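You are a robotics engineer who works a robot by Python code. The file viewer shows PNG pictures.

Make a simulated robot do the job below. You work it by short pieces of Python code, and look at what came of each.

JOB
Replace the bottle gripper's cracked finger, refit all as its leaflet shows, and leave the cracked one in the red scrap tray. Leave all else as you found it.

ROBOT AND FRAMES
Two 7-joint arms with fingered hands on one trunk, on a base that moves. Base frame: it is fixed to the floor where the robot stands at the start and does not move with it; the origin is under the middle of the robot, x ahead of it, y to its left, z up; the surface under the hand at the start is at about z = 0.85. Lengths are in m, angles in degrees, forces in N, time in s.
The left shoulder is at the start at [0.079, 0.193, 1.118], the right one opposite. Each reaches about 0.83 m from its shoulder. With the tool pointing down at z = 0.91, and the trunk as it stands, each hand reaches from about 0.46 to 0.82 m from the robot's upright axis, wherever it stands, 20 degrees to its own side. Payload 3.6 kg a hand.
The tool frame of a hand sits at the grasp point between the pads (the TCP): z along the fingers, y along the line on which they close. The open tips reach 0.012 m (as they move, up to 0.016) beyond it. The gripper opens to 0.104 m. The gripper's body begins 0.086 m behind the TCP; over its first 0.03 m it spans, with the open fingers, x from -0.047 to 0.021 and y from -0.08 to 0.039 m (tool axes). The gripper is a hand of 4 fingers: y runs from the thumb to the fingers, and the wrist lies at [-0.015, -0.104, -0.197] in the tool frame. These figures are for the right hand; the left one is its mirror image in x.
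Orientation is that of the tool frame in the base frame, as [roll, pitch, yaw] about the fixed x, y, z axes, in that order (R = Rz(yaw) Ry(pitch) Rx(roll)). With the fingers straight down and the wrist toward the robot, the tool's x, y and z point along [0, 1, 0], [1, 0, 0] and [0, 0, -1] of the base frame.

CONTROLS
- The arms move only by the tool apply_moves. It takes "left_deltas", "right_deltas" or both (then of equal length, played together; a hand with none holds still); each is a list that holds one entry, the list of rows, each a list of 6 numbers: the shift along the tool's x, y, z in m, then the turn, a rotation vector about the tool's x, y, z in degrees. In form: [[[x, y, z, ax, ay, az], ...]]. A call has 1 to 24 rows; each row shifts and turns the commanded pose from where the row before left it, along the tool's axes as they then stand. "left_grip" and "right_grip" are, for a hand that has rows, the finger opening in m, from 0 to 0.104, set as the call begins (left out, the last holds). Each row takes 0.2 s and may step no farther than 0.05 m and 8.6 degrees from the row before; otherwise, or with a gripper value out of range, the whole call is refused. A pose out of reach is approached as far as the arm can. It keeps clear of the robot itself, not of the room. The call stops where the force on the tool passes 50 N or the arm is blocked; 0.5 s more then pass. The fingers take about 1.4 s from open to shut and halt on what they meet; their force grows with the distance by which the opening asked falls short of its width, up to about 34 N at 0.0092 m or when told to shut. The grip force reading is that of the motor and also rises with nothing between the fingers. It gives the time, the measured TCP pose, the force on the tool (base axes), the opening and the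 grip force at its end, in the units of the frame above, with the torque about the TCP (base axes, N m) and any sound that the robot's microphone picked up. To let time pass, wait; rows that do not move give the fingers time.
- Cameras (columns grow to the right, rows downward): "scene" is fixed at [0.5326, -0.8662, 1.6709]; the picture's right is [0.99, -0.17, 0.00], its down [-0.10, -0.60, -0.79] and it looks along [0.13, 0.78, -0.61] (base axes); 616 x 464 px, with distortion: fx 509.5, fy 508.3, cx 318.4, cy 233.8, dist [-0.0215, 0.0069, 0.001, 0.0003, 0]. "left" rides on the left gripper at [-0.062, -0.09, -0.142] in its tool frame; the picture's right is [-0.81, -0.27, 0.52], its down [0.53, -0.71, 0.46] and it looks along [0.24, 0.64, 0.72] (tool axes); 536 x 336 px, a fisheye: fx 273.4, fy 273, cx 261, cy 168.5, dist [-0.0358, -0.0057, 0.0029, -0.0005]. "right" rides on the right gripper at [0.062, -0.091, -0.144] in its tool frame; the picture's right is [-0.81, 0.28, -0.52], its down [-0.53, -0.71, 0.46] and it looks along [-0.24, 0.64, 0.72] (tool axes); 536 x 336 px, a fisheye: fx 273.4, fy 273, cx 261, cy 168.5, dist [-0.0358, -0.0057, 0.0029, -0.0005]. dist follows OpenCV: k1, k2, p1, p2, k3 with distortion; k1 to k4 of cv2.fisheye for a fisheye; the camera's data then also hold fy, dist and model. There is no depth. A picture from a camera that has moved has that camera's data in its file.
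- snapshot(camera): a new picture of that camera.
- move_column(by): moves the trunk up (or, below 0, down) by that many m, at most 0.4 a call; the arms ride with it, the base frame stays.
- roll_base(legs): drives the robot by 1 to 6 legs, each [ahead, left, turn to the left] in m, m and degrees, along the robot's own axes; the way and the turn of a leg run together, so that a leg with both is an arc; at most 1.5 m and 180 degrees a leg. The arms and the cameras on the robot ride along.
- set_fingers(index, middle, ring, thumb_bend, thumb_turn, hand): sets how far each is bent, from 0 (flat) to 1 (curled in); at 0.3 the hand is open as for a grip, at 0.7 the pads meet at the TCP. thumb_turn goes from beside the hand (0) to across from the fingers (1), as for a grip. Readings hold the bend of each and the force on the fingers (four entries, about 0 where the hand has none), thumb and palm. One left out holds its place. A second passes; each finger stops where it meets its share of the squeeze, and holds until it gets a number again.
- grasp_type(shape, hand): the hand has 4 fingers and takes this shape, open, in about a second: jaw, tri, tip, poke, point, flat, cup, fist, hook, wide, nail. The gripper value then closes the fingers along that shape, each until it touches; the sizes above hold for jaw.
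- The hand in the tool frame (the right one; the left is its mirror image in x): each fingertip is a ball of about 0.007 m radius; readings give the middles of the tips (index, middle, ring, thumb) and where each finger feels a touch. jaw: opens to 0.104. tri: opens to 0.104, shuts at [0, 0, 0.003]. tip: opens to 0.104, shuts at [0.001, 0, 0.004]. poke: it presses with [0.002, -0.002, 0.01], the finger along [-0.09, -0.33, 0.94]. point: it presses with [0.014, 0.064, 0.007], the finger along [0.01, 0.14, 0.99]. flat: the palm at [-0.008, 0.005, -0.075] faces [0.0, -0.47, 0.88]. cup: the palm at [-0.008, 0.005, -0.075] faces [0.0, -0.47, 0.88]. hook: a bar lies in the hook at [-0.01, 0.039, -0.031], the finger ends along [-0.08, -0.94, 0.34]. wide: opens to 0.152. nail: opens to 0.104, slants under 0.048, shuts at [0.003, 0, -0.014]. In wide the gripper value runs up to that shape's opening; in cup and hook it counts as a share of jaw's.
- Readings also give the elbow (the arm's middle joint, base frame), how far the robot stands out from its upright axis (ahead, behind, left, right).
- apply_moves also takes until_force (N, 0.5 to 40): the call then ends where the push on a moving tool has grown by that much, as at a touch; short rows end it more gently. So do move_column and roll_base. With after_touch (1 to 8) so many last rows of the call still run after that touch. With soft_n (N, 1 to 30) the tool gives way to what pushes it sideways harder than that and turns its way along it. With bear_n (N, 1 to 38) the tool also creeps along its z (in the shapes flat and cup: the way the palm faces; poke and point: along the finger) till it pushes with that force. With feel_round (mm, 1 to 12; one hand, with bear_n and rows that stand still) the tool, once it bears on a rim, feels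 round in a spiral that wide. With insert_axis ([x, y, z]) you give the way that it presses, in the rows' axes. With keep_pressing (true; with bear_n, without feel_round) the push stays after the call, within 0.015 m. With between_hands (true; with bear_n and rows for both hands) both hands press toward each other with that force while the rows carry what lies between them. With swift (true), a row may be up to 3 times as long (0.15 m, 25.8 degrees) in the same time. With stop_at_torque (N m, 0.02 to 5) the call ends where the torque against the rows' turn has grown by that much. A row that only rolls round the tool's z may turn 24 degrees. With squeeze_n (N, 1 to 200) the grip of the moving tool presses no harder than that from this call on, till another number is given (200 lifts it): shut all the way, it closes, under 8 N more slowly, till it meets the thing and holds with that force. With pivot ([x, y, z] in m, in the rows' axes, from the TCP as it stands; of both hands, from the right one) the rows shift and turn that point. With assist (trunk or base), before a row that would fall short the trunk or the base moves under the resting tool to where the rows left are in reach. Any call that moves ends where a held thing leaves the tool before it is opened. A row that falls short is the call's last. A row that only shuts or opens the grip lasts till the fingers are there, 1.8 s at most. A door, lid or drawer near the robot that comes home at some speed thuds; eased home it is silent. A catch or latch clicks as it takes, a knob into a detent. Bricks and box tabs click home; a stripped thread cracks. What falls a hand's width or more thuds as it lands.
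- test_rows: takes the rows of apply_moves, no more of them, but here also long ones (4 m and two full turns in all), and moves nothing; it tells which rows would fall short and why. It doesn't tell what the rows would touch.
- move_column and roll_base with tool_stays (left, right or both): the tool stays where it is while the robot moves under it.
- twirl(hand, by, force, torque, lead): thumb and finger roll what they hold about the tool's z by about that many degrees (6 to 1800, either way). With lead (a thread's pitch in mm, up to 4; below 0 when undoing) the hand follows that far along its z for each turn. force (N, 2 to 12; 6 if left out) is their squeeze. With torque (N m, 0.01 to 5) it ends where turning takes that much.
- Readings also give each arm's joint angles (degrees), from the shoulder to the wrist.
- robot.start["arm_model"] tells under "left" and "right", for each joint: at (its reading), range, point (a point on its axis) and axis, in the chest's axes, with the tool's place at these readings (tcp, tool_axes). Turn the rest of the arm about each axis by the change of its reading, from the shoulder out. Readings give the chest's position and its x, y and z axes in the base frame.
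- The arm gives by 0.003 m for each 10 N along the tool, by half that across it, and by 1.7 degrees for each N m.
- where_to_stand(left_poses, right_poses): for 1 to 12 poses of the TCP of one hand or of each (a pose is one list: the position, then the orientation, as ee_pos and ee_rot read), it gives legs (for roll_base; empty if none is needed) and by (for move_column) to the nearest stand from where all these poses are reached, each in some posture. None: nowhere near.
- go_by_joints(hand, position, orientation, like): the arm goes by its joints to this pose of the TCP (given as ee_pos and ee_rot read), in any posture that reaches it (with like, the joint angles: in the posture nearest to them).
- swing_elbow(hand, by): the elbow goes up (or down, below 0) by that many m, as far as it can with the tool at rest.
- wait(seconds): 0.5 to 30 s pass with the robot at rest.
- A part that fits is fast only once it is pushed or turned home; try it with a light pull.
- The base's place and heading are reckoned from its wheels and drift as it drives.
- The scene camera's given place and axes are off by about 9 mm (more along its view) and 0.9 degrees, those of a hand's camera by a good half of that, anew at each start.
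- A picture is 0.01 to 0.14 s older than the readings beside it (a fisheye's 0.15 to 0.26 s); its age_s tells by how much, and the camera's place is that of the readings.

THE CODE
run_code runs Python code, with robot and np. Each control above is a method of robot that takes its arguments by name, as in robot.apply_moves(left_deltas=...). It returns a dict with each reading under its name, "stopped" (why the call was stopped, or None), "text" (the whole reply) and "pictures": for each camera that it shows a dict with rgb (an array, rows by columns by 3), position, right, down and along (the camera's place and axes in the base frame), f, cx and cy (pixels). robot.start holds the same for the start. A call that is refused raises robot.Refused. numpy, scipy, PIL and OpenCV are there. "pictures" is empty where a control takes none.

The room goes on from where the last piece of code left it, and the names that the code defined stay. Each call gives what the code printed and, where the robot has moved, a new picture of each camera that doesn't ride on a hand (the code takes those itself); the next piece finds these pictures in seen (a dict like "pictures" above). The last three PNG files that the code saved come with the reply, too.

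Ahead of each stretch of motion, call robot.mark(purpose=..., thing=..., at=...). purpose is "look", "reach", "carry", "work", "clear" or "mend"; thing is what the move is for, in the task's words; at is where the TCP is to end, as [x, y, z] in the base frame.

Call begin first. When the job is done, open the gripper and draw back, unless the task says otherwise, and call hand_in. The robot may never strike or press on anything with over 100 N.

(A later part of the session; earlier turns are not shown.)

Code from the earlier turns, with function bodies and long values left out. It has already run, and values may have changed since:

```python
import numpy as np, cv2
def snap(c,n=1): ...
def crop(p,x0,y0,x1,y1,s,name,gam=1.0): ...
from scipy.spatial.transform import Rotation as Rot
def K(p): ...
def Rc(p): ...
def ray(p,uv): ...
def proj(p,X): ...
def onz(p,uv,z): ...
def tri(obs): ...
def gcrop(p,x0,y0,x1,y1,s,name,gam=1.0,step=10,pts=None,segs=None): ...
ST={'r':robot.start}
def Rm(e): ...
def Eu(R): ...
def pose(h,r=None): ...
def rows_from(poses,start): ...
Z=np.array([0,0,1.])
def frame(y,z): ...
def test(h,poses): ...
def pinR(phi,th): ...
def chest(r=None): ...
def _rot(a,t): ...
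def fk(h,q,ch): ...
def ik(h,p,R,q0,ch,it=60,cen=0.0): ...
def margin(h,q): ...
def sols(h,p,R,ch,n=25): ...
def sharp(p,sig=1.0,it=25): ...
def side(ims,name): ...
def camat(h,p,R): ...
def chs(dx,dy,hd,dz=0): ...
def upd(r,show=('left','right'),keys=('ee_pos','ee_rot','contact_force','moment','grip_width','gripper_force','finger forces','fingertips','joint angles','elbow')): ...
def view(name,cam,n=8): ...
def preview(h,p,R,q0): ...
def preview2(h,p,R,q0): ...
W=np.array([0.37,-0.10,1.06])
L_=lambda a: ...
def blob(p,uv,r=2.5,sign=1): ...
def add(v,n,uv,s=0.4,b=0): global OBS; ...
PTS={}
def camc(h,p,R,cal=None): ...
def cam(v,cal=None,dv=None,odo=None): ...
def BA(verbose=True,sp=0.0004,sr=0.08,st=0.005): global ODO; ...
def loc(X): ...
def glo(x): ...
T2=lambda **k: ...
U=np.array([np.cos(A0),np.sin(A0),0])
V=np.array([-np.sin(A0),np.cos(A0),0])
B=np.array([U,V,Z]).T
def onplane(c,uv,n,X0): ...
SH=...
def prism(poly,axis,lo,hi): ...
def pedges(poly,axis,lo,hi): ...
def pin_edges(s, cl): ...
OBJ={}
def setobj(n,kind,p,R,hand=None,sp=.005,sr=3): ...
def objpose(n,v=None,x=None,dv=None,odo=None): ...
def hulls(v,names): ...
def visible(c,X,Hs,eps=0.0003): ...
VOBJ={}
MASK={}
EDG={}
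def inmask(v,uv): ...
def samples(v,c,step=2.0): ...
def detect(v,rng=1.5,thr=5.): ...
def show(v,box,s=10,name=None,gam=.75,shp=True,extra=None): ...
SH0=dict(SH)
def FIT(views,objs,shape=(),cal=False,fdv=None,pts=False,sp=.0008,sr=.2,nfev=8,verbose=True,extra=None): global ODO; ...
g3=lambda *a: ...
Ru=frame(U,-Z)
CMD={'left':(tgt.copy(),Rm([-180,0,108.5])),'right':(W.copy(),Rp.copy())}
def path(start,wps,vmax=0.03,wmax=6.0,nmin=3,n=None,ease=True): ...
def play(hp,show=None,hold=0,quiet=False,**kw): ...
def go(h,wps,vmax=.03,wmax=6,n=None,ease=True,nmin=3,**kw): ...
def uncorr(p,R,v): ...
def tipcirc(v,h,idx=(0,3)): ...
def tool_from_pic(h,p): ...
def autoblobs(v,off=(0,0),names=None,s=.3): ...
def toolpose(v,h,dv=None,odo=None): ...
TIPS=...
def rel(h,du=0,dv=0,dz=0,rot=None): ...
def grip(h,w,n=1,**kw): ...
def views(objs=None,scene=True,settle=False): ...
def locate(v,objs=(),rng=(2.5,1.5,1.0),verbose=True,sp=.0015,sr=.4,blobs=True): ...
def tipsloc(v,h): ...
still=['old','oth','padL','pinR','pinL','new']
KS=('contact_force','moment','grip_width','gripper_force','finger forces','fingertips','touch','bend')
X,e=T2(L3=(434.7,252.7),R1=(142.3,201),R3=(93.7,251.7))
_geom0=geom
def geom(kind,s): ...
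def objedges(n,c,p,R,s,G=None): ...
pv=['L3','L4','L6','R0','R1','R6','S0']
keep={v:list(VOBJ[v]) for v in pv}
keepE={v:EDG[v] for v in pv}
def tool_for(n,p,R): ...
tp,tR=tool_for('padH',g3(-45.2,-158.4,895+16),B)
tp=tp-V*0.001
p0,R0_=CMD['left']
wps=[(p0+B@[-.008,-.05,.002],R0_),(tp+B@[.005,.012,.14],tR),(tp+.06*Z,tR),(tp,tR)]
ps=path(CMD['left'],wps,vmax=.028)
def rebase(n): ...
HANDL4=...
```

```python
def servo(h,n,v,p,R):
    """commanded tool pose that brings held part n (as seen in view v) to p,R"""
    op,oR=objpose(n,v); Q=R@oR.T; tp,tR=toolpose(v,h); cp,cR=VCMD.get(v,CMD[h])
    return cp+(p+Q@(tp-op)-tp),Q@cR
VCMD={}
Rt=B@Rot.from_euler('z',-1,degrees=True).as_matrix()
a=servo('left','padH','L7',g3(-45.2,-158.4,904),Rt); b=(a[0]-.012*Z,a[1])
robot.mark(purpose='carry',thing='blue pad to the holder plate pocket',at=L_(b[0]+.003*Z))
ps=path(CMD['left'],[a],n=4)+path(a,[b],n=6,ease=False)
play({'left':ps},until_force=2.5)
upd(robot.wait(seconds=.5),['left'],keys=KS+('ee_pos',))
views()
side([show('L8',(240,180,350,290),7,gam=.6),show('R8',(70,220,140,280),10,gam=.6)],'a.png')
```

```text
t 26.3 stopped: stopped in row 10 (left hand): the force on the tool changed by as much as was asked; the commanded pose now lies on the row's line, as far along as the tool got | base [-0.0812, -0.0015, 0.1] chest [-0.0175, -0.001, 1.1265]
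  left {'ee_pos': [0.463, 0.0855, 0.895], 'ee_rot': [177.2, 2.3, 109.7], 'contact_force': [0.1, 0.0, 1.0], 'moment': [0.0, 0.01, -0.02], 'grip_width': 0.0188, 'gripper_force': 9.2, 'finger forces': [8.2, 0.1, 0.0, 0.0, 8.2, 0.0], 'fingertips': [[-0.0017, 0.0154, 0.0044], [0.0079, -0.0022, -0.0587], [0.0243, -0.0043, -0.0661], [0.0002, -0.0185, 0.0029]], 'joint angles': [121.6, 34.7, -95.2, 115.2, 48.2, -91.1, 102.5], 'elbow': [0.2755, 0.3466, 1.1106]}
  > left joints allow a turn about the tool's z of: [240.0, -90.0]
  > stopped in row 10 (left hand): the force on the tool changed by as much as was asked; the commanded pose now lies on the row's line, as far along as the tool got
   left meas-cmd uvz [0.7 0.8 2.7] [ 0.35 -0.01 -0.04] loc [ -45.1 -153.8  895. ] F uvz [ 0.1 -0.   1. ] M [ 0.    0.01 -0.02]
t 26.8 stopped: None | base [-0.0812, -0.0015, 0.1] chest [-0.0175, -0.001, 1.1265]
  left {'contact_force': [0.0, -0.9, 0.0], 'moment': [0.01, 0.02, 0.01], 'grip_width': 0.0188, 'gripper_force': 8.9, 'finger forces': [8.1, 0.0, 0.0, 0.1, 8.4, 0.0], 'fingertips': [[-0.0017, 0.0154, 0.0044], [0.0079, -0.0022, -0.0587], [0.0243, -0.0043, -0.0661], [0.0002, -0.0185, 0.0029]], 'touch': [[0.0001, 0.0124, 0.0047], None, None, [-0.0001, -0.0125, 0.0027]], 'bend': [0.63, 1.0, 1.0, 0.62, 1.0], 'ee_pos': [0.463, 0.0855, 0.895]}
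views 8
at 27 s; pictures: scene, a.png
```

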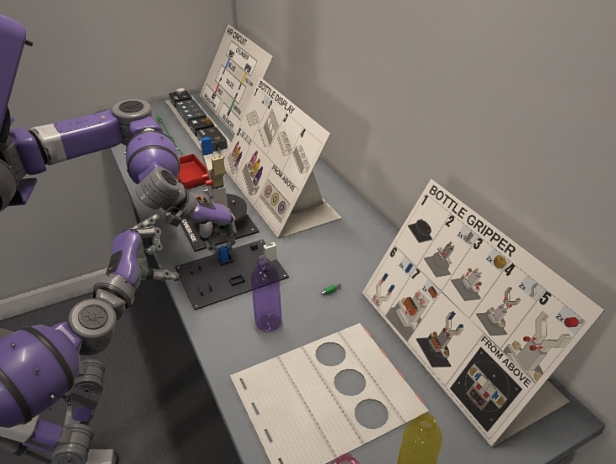

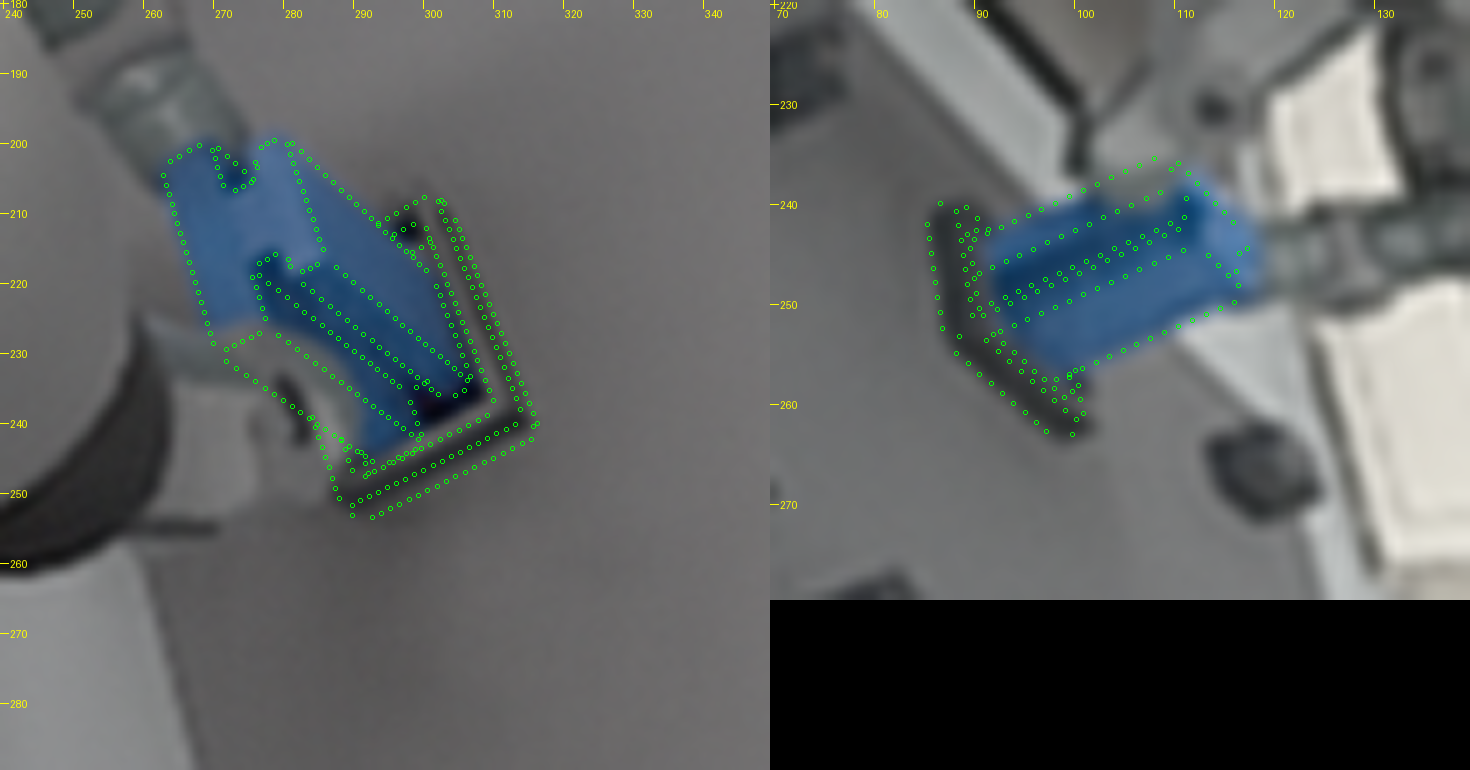

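```python
PADPOSE=CMD['left']
hov=(g3(-2,-31.5,1150),Ru)
robot.mark(purpose='clear',thing='blue pad',at=L_(CMD['left'][0]+.05*Z))
grip('left',0.042,quiet=True)
p0,R0_=CMD['left']
ps=path(CMD['left'],[(p0+.04*Z,R0_),(g3(-35,-140,1070),Ru),(g3(-15,-85,1140),Ru),hov],vmax=.03)
robot.mark(purpose='reach',thing='cracked finger',at=L_(hov[0]))
play({'left':ps})
upd(robot.grasp_type(shape='tri',hand='left'),['left'])
p,R=objpose('padH','L8'); setobj('padK','pad',p,R,sp=.003,sr=4)
views(still+['pock','padK'],settle=True)
print(ST['r']['left_fingertips'])
side([show('L9',(220,130,470,310),4,gam=.7),show('R9',(70,220,140,280),8,gam=.6)],'a.png')
Rp=pinR(135,35)
pre=g3(-21-50,-16,995)
print(robot.test_rows(right_deltas=[rows_from([(pre,Rp),(pre+.05*U,Rp),(pre,Rp),(W,Rp)],CMD['right'])])['text'])
```

```text
t 31.8 stopped: None | base [-0.0812, -0.0015, 0.1] chest [-0.0174, -0.001, 1.1266]
  left {'ee_pos': [0.4655, 0.2169, 1.1505], 'ee_rot': [179.9, 0.5, 108.5], 'contact_force': [0.1, 0.5, 0.0], 'moment': [-0.02, -0.02, -0.03], 'grip_width': 0.0406, 'gripper_force': 0.0, 'finger forces': [0.1, 0.0, 0.1, 0.0, 0.0, 0.0], 'fingertips': [[0.0001, 0.0276, 0.0041], [0.0078, -0.0041, -0.0472], [0.0247, -0.0066, -0.0549], [-0.0006, -0.029, 0.003]], 'joint angles': [144.5, 47.9, -76.4, 100.6, 75.4, -103.7, 65.4], 'elbow': [0.2103, 0.4043, 1.2127]}
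  > left joints allow a turn about the tool's z of: [130.0, -90.0]
   left meas-cmd uvz [0.5 1.7 0.5] [-0.5  -0.1   0.25] loc [  -1.5  -29.8 1150.5] F uvz [0.3 0.4 0. ] M [-0.03 -0.01 -0.03]
t 32.7 stopped: None | base [-0.0812, -0.0015, 0.1] chest [-0.0174, -0.001, 1.1266]
  left {'ee_pos': [0.4655, 0.2168, 1.1506], 'ee_rot': [179.9, 0.4, 108.5], 'contact_force': [0.0, 0.2, 0.6], 'moment': [-0.01, -0.01, 0.04], 'grip_width': 0.0952, 'gripper_force': 0.0, 'finger forces': [0.0, 0.0, 0.0, 0.0, 0.1, 0.0], 'fingertips': [[-0.0082, 0.0553, 0.0038], [0.0092, 0.0535, 0.0042], [0.0247, -0.0066, -0.0549], [-0.0006, -0.0592, 0.0026]], 'joint angles': [144.5, 47.9, -76.4, 100.6, 75.4, -103.7, 65.4], 'elbow': [0.2103, 0.4043, 1.2127]}
views 9
[[-0.0088, 0.0551, 0.0044], [0.0083, 0.0588, 0.0039], [0.0247, -0.0066, -0.0549], [-0.0006, -0.0592, 0.0026]]
every row is in reach
right fingertips at the last pose, as now bent (base frame): [[0.357, -0.06, 1.1], [0.346, -0.136, 1.082], [0.353, -0.149, 1.092], [0.384, -0.139, 1.017]]
at 36 s; pictures: scene, a.png
```

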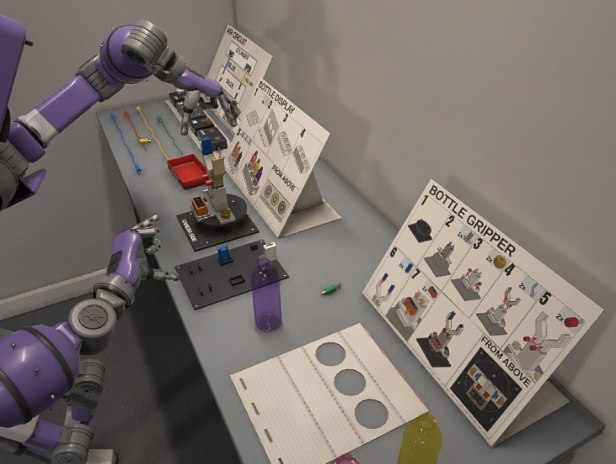

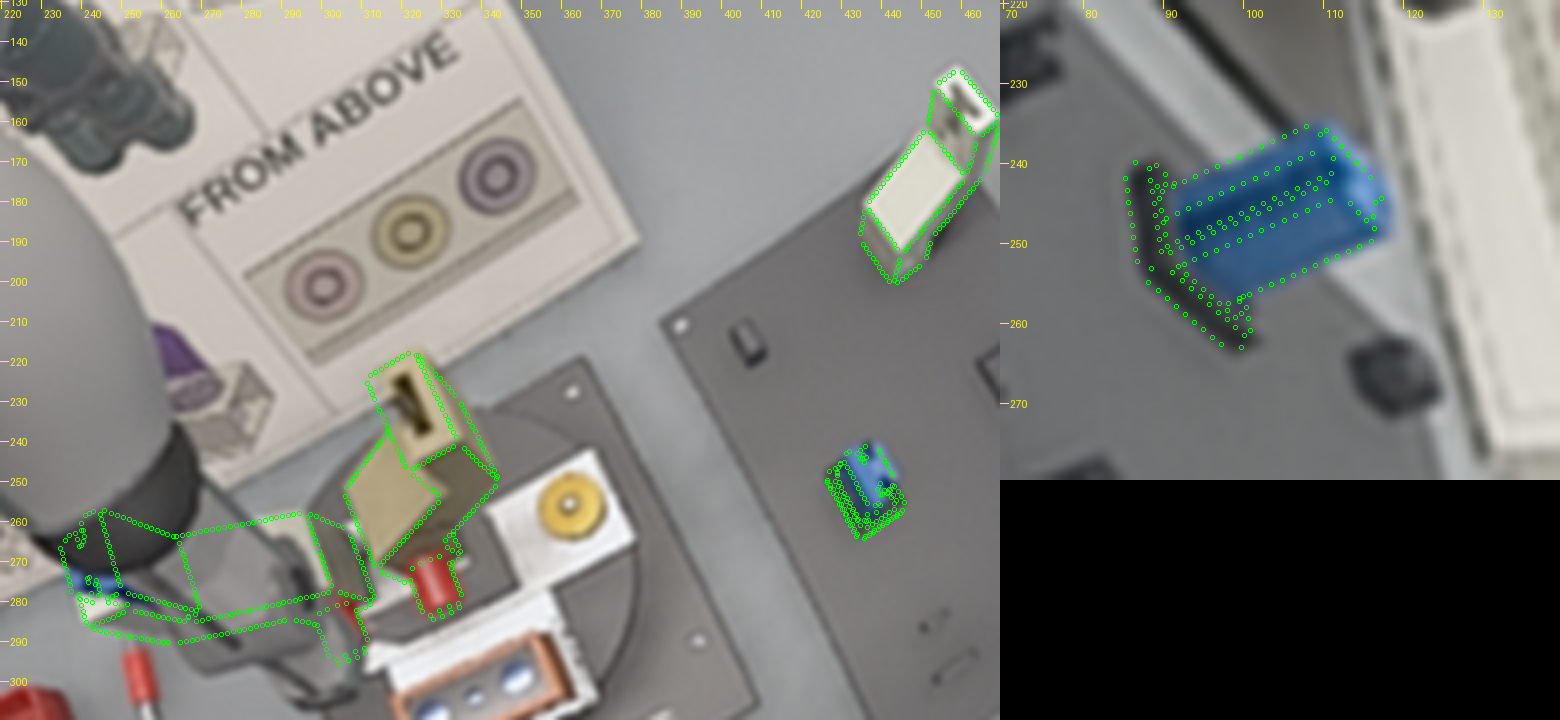

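```python
Rp=pinR(135,25)
pc=g3(-12.9-10,-16,995.4)
pg=pc-Rp@np.array([.0005,0,.0032])
pre=pg-.035*U
ps=path(CMD['right'],[(pre+B@[-.04,-.05,.012],Rp),(pre,Rp)],vmax=.028)
print(len(ps),robot.test_rows(right_deltas=[rows_from(ps,CMD['right'])])['text'])
robot.mark(purpose='reach',thing='red pin of the cracked finger',at=L_(pre))
play({'right':ps},right_grip=0.030,hold=2)
views()
show('R10',(0,0,536,336),2.6,'a.png',extra=tipcirc('R10','right'))
show('L10',(280,210,400,336),8,'b.png',extra=tipcirc('L10','right'))
```

```text
16 every row is in reach
right fingertips at the last pose, as now bent (base frame): [[0.394, 0.251, 1.037], [0.376, 0.176, 1.014], [0.38, 0.162, 1.024], [0.421, 0.171, 0.954]]
t 41.7 stopped: None | base [-0.0812, -0.0015, 0.1] chest [-0.0175, -0.001, 1.1268]
  right {'ee_pos': [0.4061, 0.21, 0.9962], 'ee_rot': [113.2, 39.7, 142.0], 'contact_force': [0.5, 0.2, -0.1], 'moment': [-0.02, -0.01, 0.01], 'grip_width': 0.0281, 'gripper_force': 0.0, 'finger forces': [0.0, 0.0, 0.0, 0.0, 0.1, 0.0], 'fingertips': [[0.0009, 0.0215, 0.0039], [-0.0087, -0.0037, -0.0465], [-0.0258, -0.0071, -0.0566], [0.0004, -0.0236, 0.0029]], 'joint angles': [65.4, 9.2, -56.1, 113.4, 10.2, -22.2, -16.0], 'elbow': [0.1853, -0.2188, 0.868]}
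  > right joints allow a turn about the tool's z of: [40.0, -210.0]
   right meas-cmd uvz [ 0.5 -0.4 -0.5] [0.01 0.27 0.16] loc [-60.1 -17.7 996.2] F uvz [ 0.5  0.  -0.1] M [-0.02 -0.    0.01]
views 10
at 43 s; pictures: scene, a.png, b.png
```

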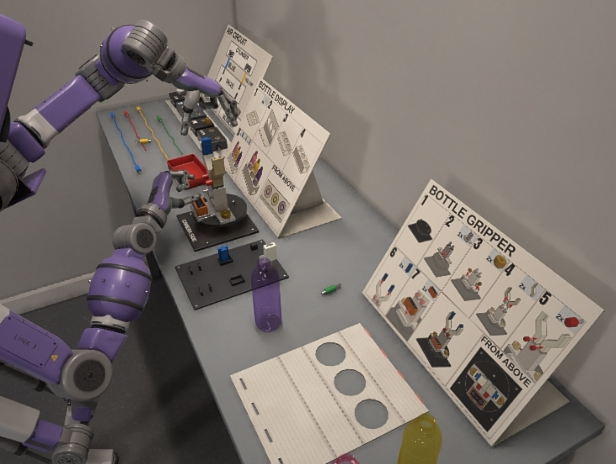

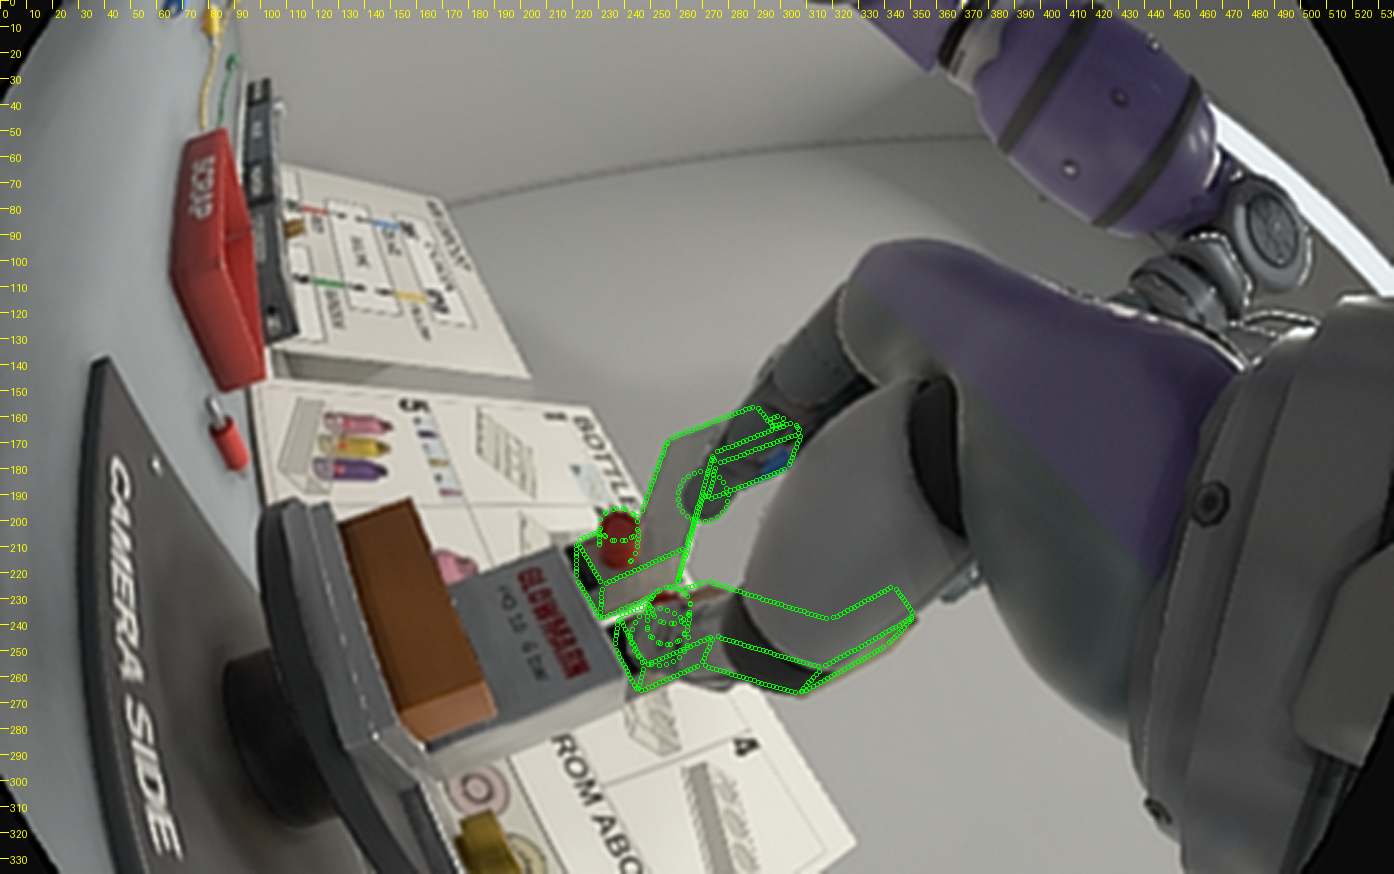

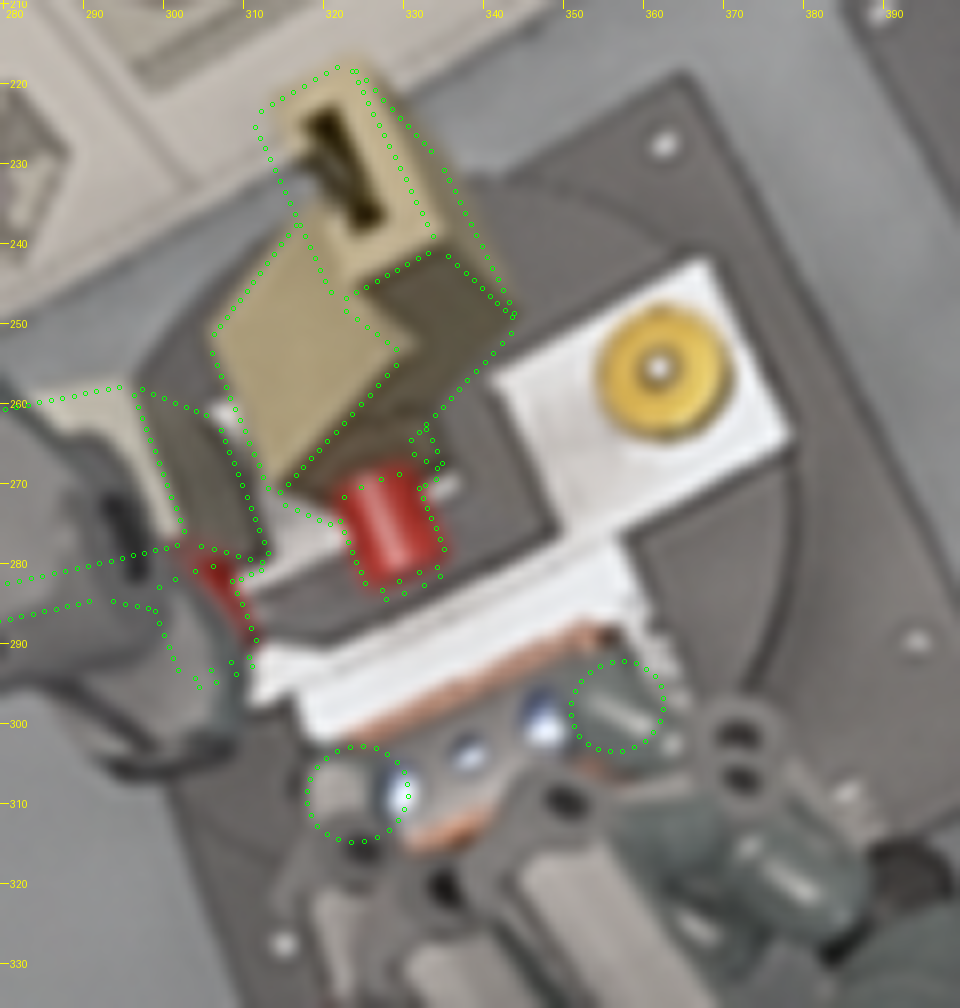

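```python
_geom1=geom
def geom(kind,s):
    if kind.startswith('box'):
        k=kind[3:]; a,b,h=s[k+'a'],s[k+'b'],s[k+'h']; r_=[(-a,-b),(a,-b),(a,b),(-a,b)]
        return np.array(pedges(r_,2,-h,0)),[(r_,2,-h,0)]
    return _geom1(kind,s)
HANDR=[(536,110),(440,130),(345,90),(320,105),(275,160),(258,185),(262,203),(283,203),(280,226),(255,229),(238,236),(236,255),(255,268),(300,270),(350,240),(420,290),(440,336),(536,336)]
HANDLO=[(0,120),(90,140),(185,98),(215,105),(272,160),(262,178),(240,178),(268,235),(275,250),(298,266),(304,282),(312,290),(310,310),(235,285),(200,250),(150,290),(100,336),(0,336)]
MASK['R10']=[HANDR]; MASK['L10']=[HANDLO,[(315,300),(350,288),(400,300),(420,336),(310,336)]]; MASK['L9']=[HANDLO]
for v in('L9','L10','R10'): VOBJ[v]=[n for n in still if not(v=='R10' and n=='new')]
for v in('L9','L10'): locate(v)
locate('R10',blobs=False)
for nm,kw in dict(bodyFR_top=dict(R10=(239.5,260.5),R3=(149,173)),bodyFR_bot=dict(R10=(163,287),R3=(117.5,186),L10=(349.5,276)),camFRtop=dict(R10=(185.5,261.3),R3=(119.3,165.5)),camFLtop=dict(R10=(158,191.5),R3=(115.8,145.3)),camFRbot=dict(R10=(153.5,273.3),R3=(108,168.5)),camBRtop=dict(R10=(190,274.5),R3=(125.3,173))).items():
    X,e=T2(**kw); print(nm,(loc(X)*1e3).round(1),e)
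print(tipsloc('R10','right')[[0,3]])
show('R10',(140,170,320,310),7,'a.png',extra=tipcirc('R10','right'))
```

```text
rms 0.7 241
 dv L9 [-0.6  1.6 -1.1] [-0.33  0.17 -0.04]
rms 0.73 232
 dv L10 [-0.6  1.9 -1.5] [-0.41  0.14 -0.05]
rms 0.84 128
 dv R10 [-2.8  0.1  0.5] [ 0.08  0.81 -0.71]
bodyFR_top [-15.5 -26.  975. ] [[-0.1, 0.1], [0.0, -0.0]]
bodyFR_bot [-15.6 -23.9 910.7] [[0.5, 1.6], [0.0, 0.0], [-0.7, 0.7]]
camFRtop [-58.  -25.2 934.4] [[-1.2, 1.0], [0.4, -0.4]]
camFLtop [-61.2  29.6 934.6] [[-0.8, 0.8], [0.3, -0.3]]
camFRbot [-63.  -26.7 913.6] [[-0.2, 0.1], [0.1, -0.1]]
camBRtop [-38.9 -27.8 935.7] [[1.2, -1.0], [-0.5, 0.4]]
[[ -59.3   -0.7 1010.2]
 [ -60.9  -33.2  978.9]]
at 43 s; pictures: a.png
```

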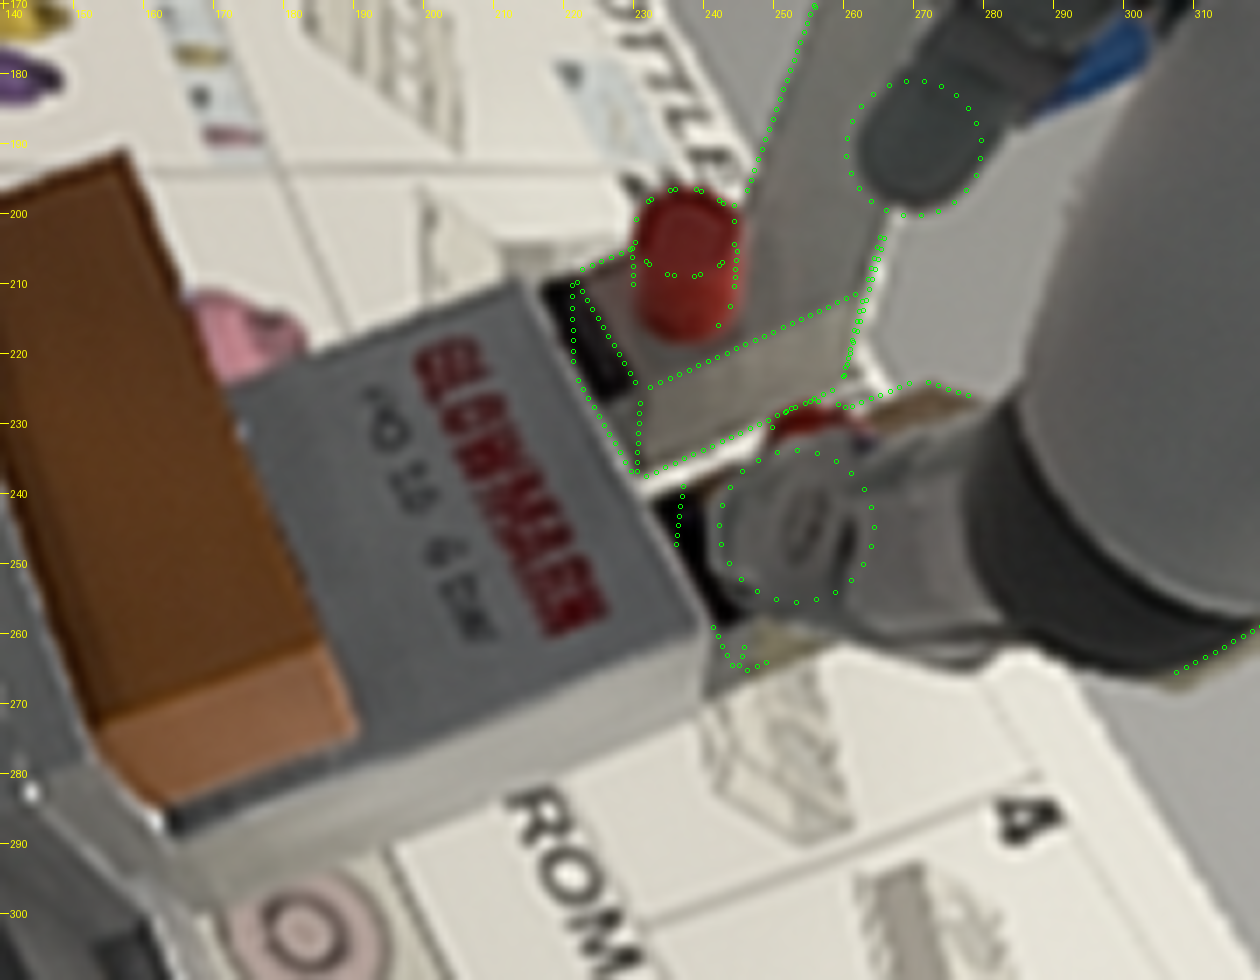

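```python
new=dict(Ba=15.5,Bb=26.,Bh=64.,Ca=11.,Cb=27.,Ch=21.); SH.update(new); SH0.update(new); SH['c0']=SH0['c0']=11.5
setobj('body','boxB',g3(.5,0,975),B,sr=.2); setobj('ocam','boxC',g3(-49,0,935),B,sr=1)
jv=['L0','R0','R1','S0','R3','L3','L6','L9','R10','L10']
for v in jv: VOBJ[v]=list(dict.fromkeys(VOBJ[v]+['body','ocam']))
MASK['R10']=[HANDR,[(215,207),(222,207),(232,226),(228,230)]]
TIPS+=[('R10','right',0,np.array((270.6,190.7)),.7),('L10','right',3,np.array((357.,299.2)),1.0),('L10','right',0,np.array((322.8,309.)),1.0)]
for n in('pinR','pinL'): OBJ[n]['sr']=1.
for it,g in enumerate((2,1.3,1.0)):
    for v in jv: detect(v,g)
    FIT(jv,['old','oth','padL','pinR','pinL','body','ocam'],shape=['c0','pr','pl','Ba','Bb','Bh','Ca','Cb','Ch'],cal=it>0,verbose=it==2,nfev=5,sp=.0012,sr=.3)
print(tipsloc('R10','right')[[0,3]])
side([show('R10',(140,170,320,310),5,extra=tipcirc('R10','right')),show('L10',(290,240,380,330),8,extra=tipcirc('L10','right'))],'a.png')
```

```text
rms 0.67 3569
{'left': ([4.6, -5.6, -12.4], [0.07, -0.09, 0.03]), 'right': ([2.5, -4.7, -0.1], [0.3, -0.23, 0.35]), 'scene': ([5.4, -16.6, -4.8], [-0.12, 0.19, 0.1])}
 dv L0 [ 0.   0.4 -0.6] [-0.15 -0.11 -0.05]
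 dv R0 [ 0.2 -0.6  0.1] [-0.   -0.    0.02]
 dv R1 [-0.1  0.3  0.3] [-0.08 -0.05  0.02]
 dv R3 [1.3 1.  0. ] [-0.09 -0.02 -0.02]
 dv L3 [ 0.8 -0.6  0.2] [0.29 0.   0.15]
 dv L6 [0.1 1.3 0.2] [-0.07  0.02  0.01]
 dv L9 [-0.7  1.1 -0.2] [-0.12  0.11 -0.08]
 dv R10 [-1.5  0.5  0.1] [ 0.18  0.2  -0.18]
 dv L10 [-0.7  1.3 -0.5] [-0.18  0.1  -0.08]
  old [  1.2 -15.1 996.3] [ 1.7 -0.1  0.4] sd [0.1 0.1 0.2] [0.1 0.1 0.2]
  oth [  0.8  16.3 996.1] [  0.8   3.2 179.4] sd [0.1 0.1 0.2] [0.2 0.1 0.2]
  padL [   1.5   41.1 1083.8] [ -0.1  -0.2 179.1] sd [0.2 0.2 0.2] [0.3 0.4 0.4]
  pinR [-12.3 -15.3 994.3] [-0.4 -2.2 -0.3] sd [0.2 0.2 0.5] [1.  2.1 0.8]
  pinL [-12.4  16.8 993.7] [-0.  -0.9  0.3] sd [0.2 0.2 0.3] [1.  1.  0.8]
  body [  1.3   0.4 975. ] [-0.3  0.6 -0.7] sd [0.2 0.2 0.3] [0.1 0.1 0.2]
  ocam [-47.3   1.2 935. ] [-0.2 -1.2 -0.3] sd [0.1 0.2 0.3] [0.2 0.3 0.2]
{'c0': np.float64(13.4), 'pr': np.float64(6.3), 'pl': np.float64(15.5), 'Ba': np.float64(16.6), 'Bb': np.float64(25.5), 'Bh': np.float64(65.0), 'Ca': np.float64(10.7), 'Cb': np.float64(28.9), 'Ch': np.float64(22.7)}
[[ -58.4   -0.3 1009.8]
 [ -59.3  -32.7  978.4]]
at 43 s; pictures: a.png
```

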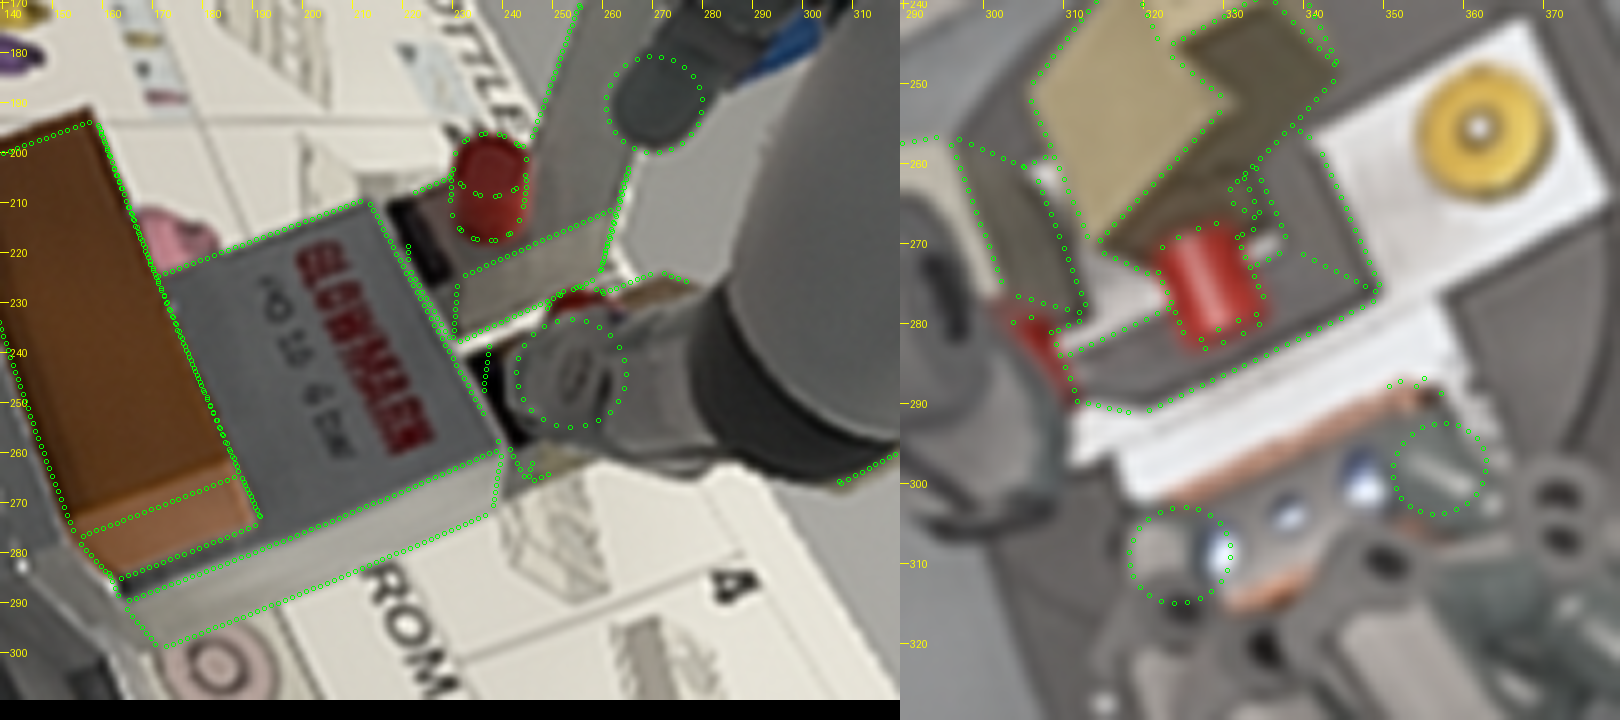

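```python
for v in VOBJ: VOBJ[v]=[n for n in VOBJ[v] if n!='ocam']
for v in EDG: EDG[v]=[e for e in EDG[v] if e[0]!='ocam']
detect('R10',1.0); FIT(['R10'],[],sp=.0015,sr=.3); print(tipsloc('R10','right')[[0,3]])
mid=tipsloc('R10','right')[[0,3]].mean(0); d=np.array([-22.4,-15.3,994.1])-mid; print(d)
t=rel('right',*d)
robot.mark(purpose='reach',thing='red pin of the cracked finger',at=L_(t[0]))
go('right',[t],vmax=.008)
grip('right',0.0,squeeze_n=12,quiet=True)
upd(robot.wait(seconds=.5),['right'],keys=KS+('ee_pos',))
still=['old','oth','padL','pinL','new','body']
views(still+['pinR'])
side([show('R11',(180,160,330,290),5,extra=tipcirc('R11','right')),show('L11',(290,240,380,330),8,extra=tipcirc('L11','right'))],'a.png')
```

```text
rms 0.68 211
 dv R10 [-1.5  0.5 -0.2] [ 0.29 -0.02 -0.15]
[[ -58.4   -0.3 1009.6]
 [ -59.2  -32.7  978.1]]
[36.4   1.2   0.25]
t 44.4 stopped: None | base [-0.0812, -0.0015, 0.1] chest [-0.0174, -0.001, 1.1268]
  right {'ee_pos': [0.4416, 0.2224, 0.9963], 'ee_rot': [113.1, 39.6, 141.9], 'contact_force': [0.1, 0.1, 0.0], 'moment': [-0.01, 0.01, -0.01], 'grip_width': 0.0281, 'gripper_force': 0.1, 'finger forces': [0.1, 0.0, 0.0, 0.0, 0.2, 0.1], 'fingertips': [[0.0009, 0.0215, 0.0039], [-0.0087, -0.0037, -0.0465], [-0.0258, -0.0071, -0.0566], [0.0004, -0.0236, 0.0029]], 'joint angles': [70.8, 7.7, -56.9, 104.8, 13.2, -17.6, -15.5], 'elbow': [0.2102, -0.2111, 0.8819]}
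  > right joints allow a turn about the tool's z of: [40.0, -100.0]
   right meas-cmd uvz [ 1.7 -1.  -0.6] [0.13 0.26 0.13] loc [-22.5 -17.1 996.3] F uvz [0.1 0.1 0. ] M [-0.01  0.01 -0.01]
t 46.5 stopped: None | base [-0.0812, -0.0015, 0.1] chest [-0.0176, -0.0008, 1.1268]
  right {'contact_force': [-2.2, 0.9, -0.3], 'moment': [-0.03, 0.0, 0.03], 'grip_width': 0.0107, 'gripper_force': 5.8, 'finger forces': [6.6, 0.0, 0.0, 0.1, 6.5, 0.0], 'fingertips': [[0.0015, 0.0125, 0.0038], [-0.0088, -0.0042, -0.0568], [-0.025, -0.0062, -0.0645], [-0.001, -0.0123, 0.0022]], 'touch': [[-0.0007, 0.0098, 0.0066], None, None, [-0.0012, -0.0092, 0.0059]], 'bend': [0.65, 0.99, 1.0, 0.66, 1.0], 'ee_pos': [0.4405, 0.2233, 0.9961]}
views 11
at 48 s; pictures: scene, a.png
```

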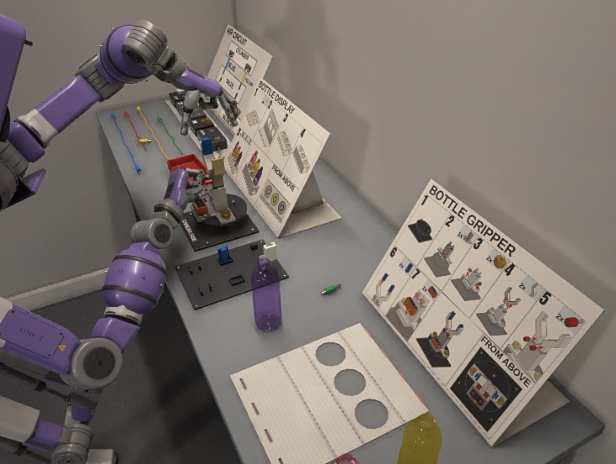

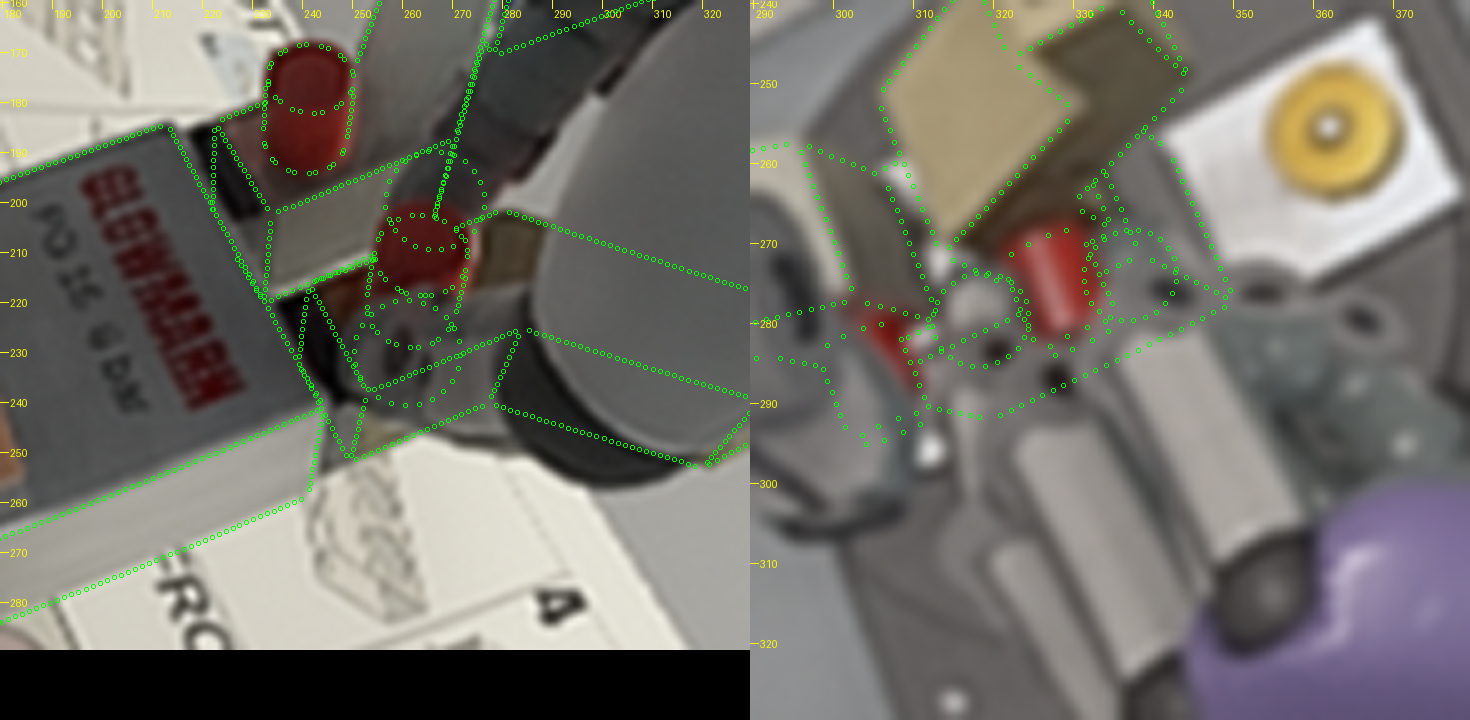

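```python
HANDR2=[(536,110),(440,130),(345,90),(320,105),(275,160),(258,190),(254,200),(275,200),(282,215),(256,217),(243,226),(243,243),(270,250),(300,260),(350,240),(420,290),(440,336),(536,336)]
MASK['R11']=[HANDR2,[(215,183),(223,183),(234,203),(228,206)]]; MASK['L11']=[HANDLO,[(310,272),(322,270),(325,284),(334,280),(333,266),(345,268),(400,270),(420,336),(310,336)]]
VOBJ['R11']=[n for n in VOBJ['R11'] if n!='new']
locate('L11'); locate('R11',blobs=False)
print(tipsloc('R11','right')[[0,3]])
p,R=toolpose('R11','right'); print(loc(np.array([ST['r']['right_touch'][i] for i in(0,3)])@R.T+p)*1e3)
side([gcrop(sharp(cam('L11'),.9,10),305,255,355,295,14,None,gam=.8),show('L11',(305,255,355,295),14,extra=tipcirc('L11','right'))],'a.png')
```

```text
rms 0.71 227
 dv L11 [ 0.2  1.6 -0.6] [-0.27  0.27 -0.09]
rms 0.74 230
 dv R11 [-0.1 -1.1 -0.6] [0.34 0.1  0.32]
[[ -20.6   -6.1 1002.2]
 [ -21.   -25.6  986.7]]
[[ -17.1115   -8.5081 1000.8627]
 [ -17.556   -22.407   987.8872]]
at 48 s; pictures: a.png
```

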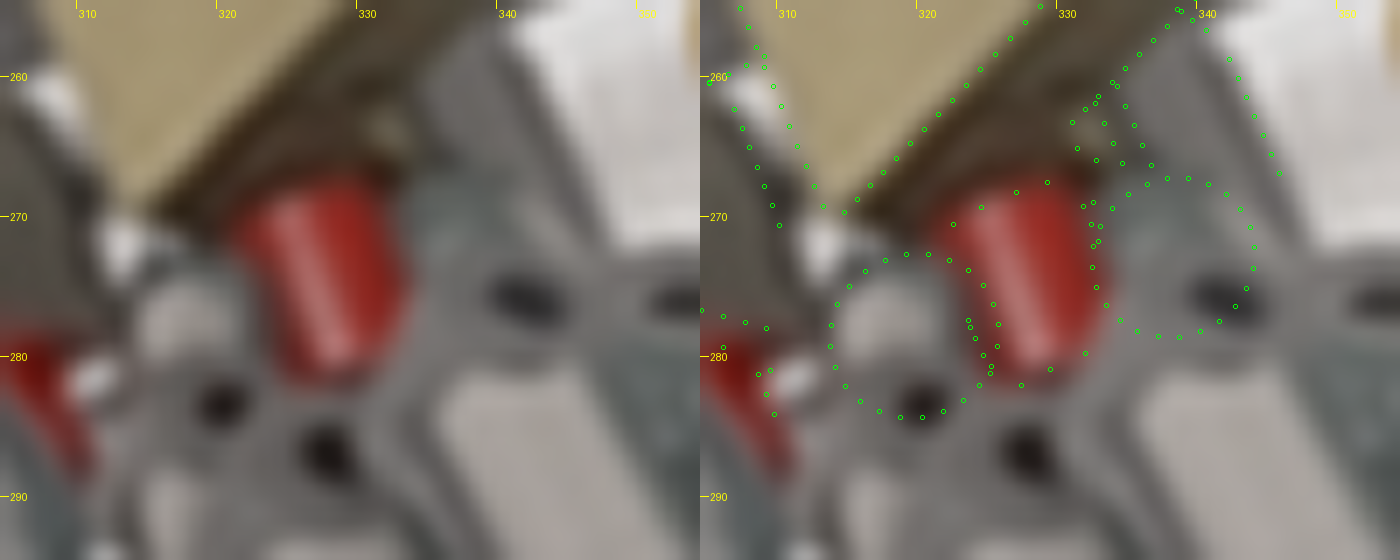

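```python
PINHOME=CMD['right']
t=rel('right',-42)
robot.mark(purpose='work',thing='red pin of the cracked finger',at=L_(t[0]))
ps=[rel('right',-x) for x in(1.5,3.5,6,10,14,18,22,26,30,34,38,42)]
play({'right':ps},until_force=16,squeeze_n=14)
upd(robot.wait(seconds=.5),['right'],keys=KS+('ee_pos',))
p,R=objpose('pinR'); tp,tR=toolpose('R11','right'); setobj('pinH','pin',tR.T@(p-tp),tR.T@B,'right',sp=.002,sr=4)
views(still+['pinH'])
side([gcrop(sharp(cam('R12'),.9,10),200,170,310,280,6,None,gam=.6),show('L12',(300,250,380,330),9,extra=tipcirc('L12','right'))],'a.png')
gcrop(cam('S12'),170,155,235,205,16,'b.png',gam=.8)
```

```text
t 50.3 stopped: None | base [-0.0812, -0.0015, 0.1] chest [-0.0175, -0.001, 1.1268]
  right {'ee_pos': [0.4008, 0.2103, 0.9954], 'ee_rot': [113.2, 39.6, 141.9], 'contact_force': [0.9, 0.2, 0.3], 'moment': [0.0, 0.02, -0.02], 'grip_width': 0.0101, 'gripper_force': 6.2, 'finger forces': [5.5, 0.1, 0.0, 0.1, 5.6, 0.1], 'fingertips': [[0.0008, 0.0109, 0.0036], [-0.008, -0.0032, -0.0591], [-0.0255, -0.0043, -0.0666], [-0.0007, -0.0135, 0.0026]], 'joint angles': [64.8, 9.4, -56.1, 114.4, 9.8, -22.7, -16.0], 'elbow': [0.182, -0.2193, 0.8615]}
  > right joints allow a turn about the tool's z of: [40.0, -200.0]
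   right meas-cmd uvz [ 1.1  0.3 -1.5] [0.09 0.33 0.06] loc [-65.1 -15.8 995.4] F uvz [ 0.9 -0.1  0.3] M [ 0.01  0.02 -0.02]
t 50.9 stopped: None | base [-0.0812, -0.0015, 0.1] chest [-0.0175, -0.001, 1.1268]
  right {'contact_force': [-0.3, -0.2, -0.7], 'moment': [-0.04, -0.01, 0.02], 'grip_width': 0.0101, 'gripper_force': 6.1, 'finger forces': [5.5, 0.0, 0.0, 0.0, 5.6, 0.0], 'fingertips': [[0.0008, 0.0109, 0.0036], [-0.008, -0.0032, -0.0591], [-0.0255, -0.0043, -0.0666], [-0.0007, -0.0135, 0.0026]], 'touch': [[0.0013, 0.0058, 0.0048], None, None, [0.0002, -0.008, 0.0026]], 'bend': [0.67, 1.0, 1.0, 0.66, 1.0], 'ee_pos': [0.4013, 0.2104, 0.9962]}
views 12
at 52 s; pictures: scene, a.png, b.png
```

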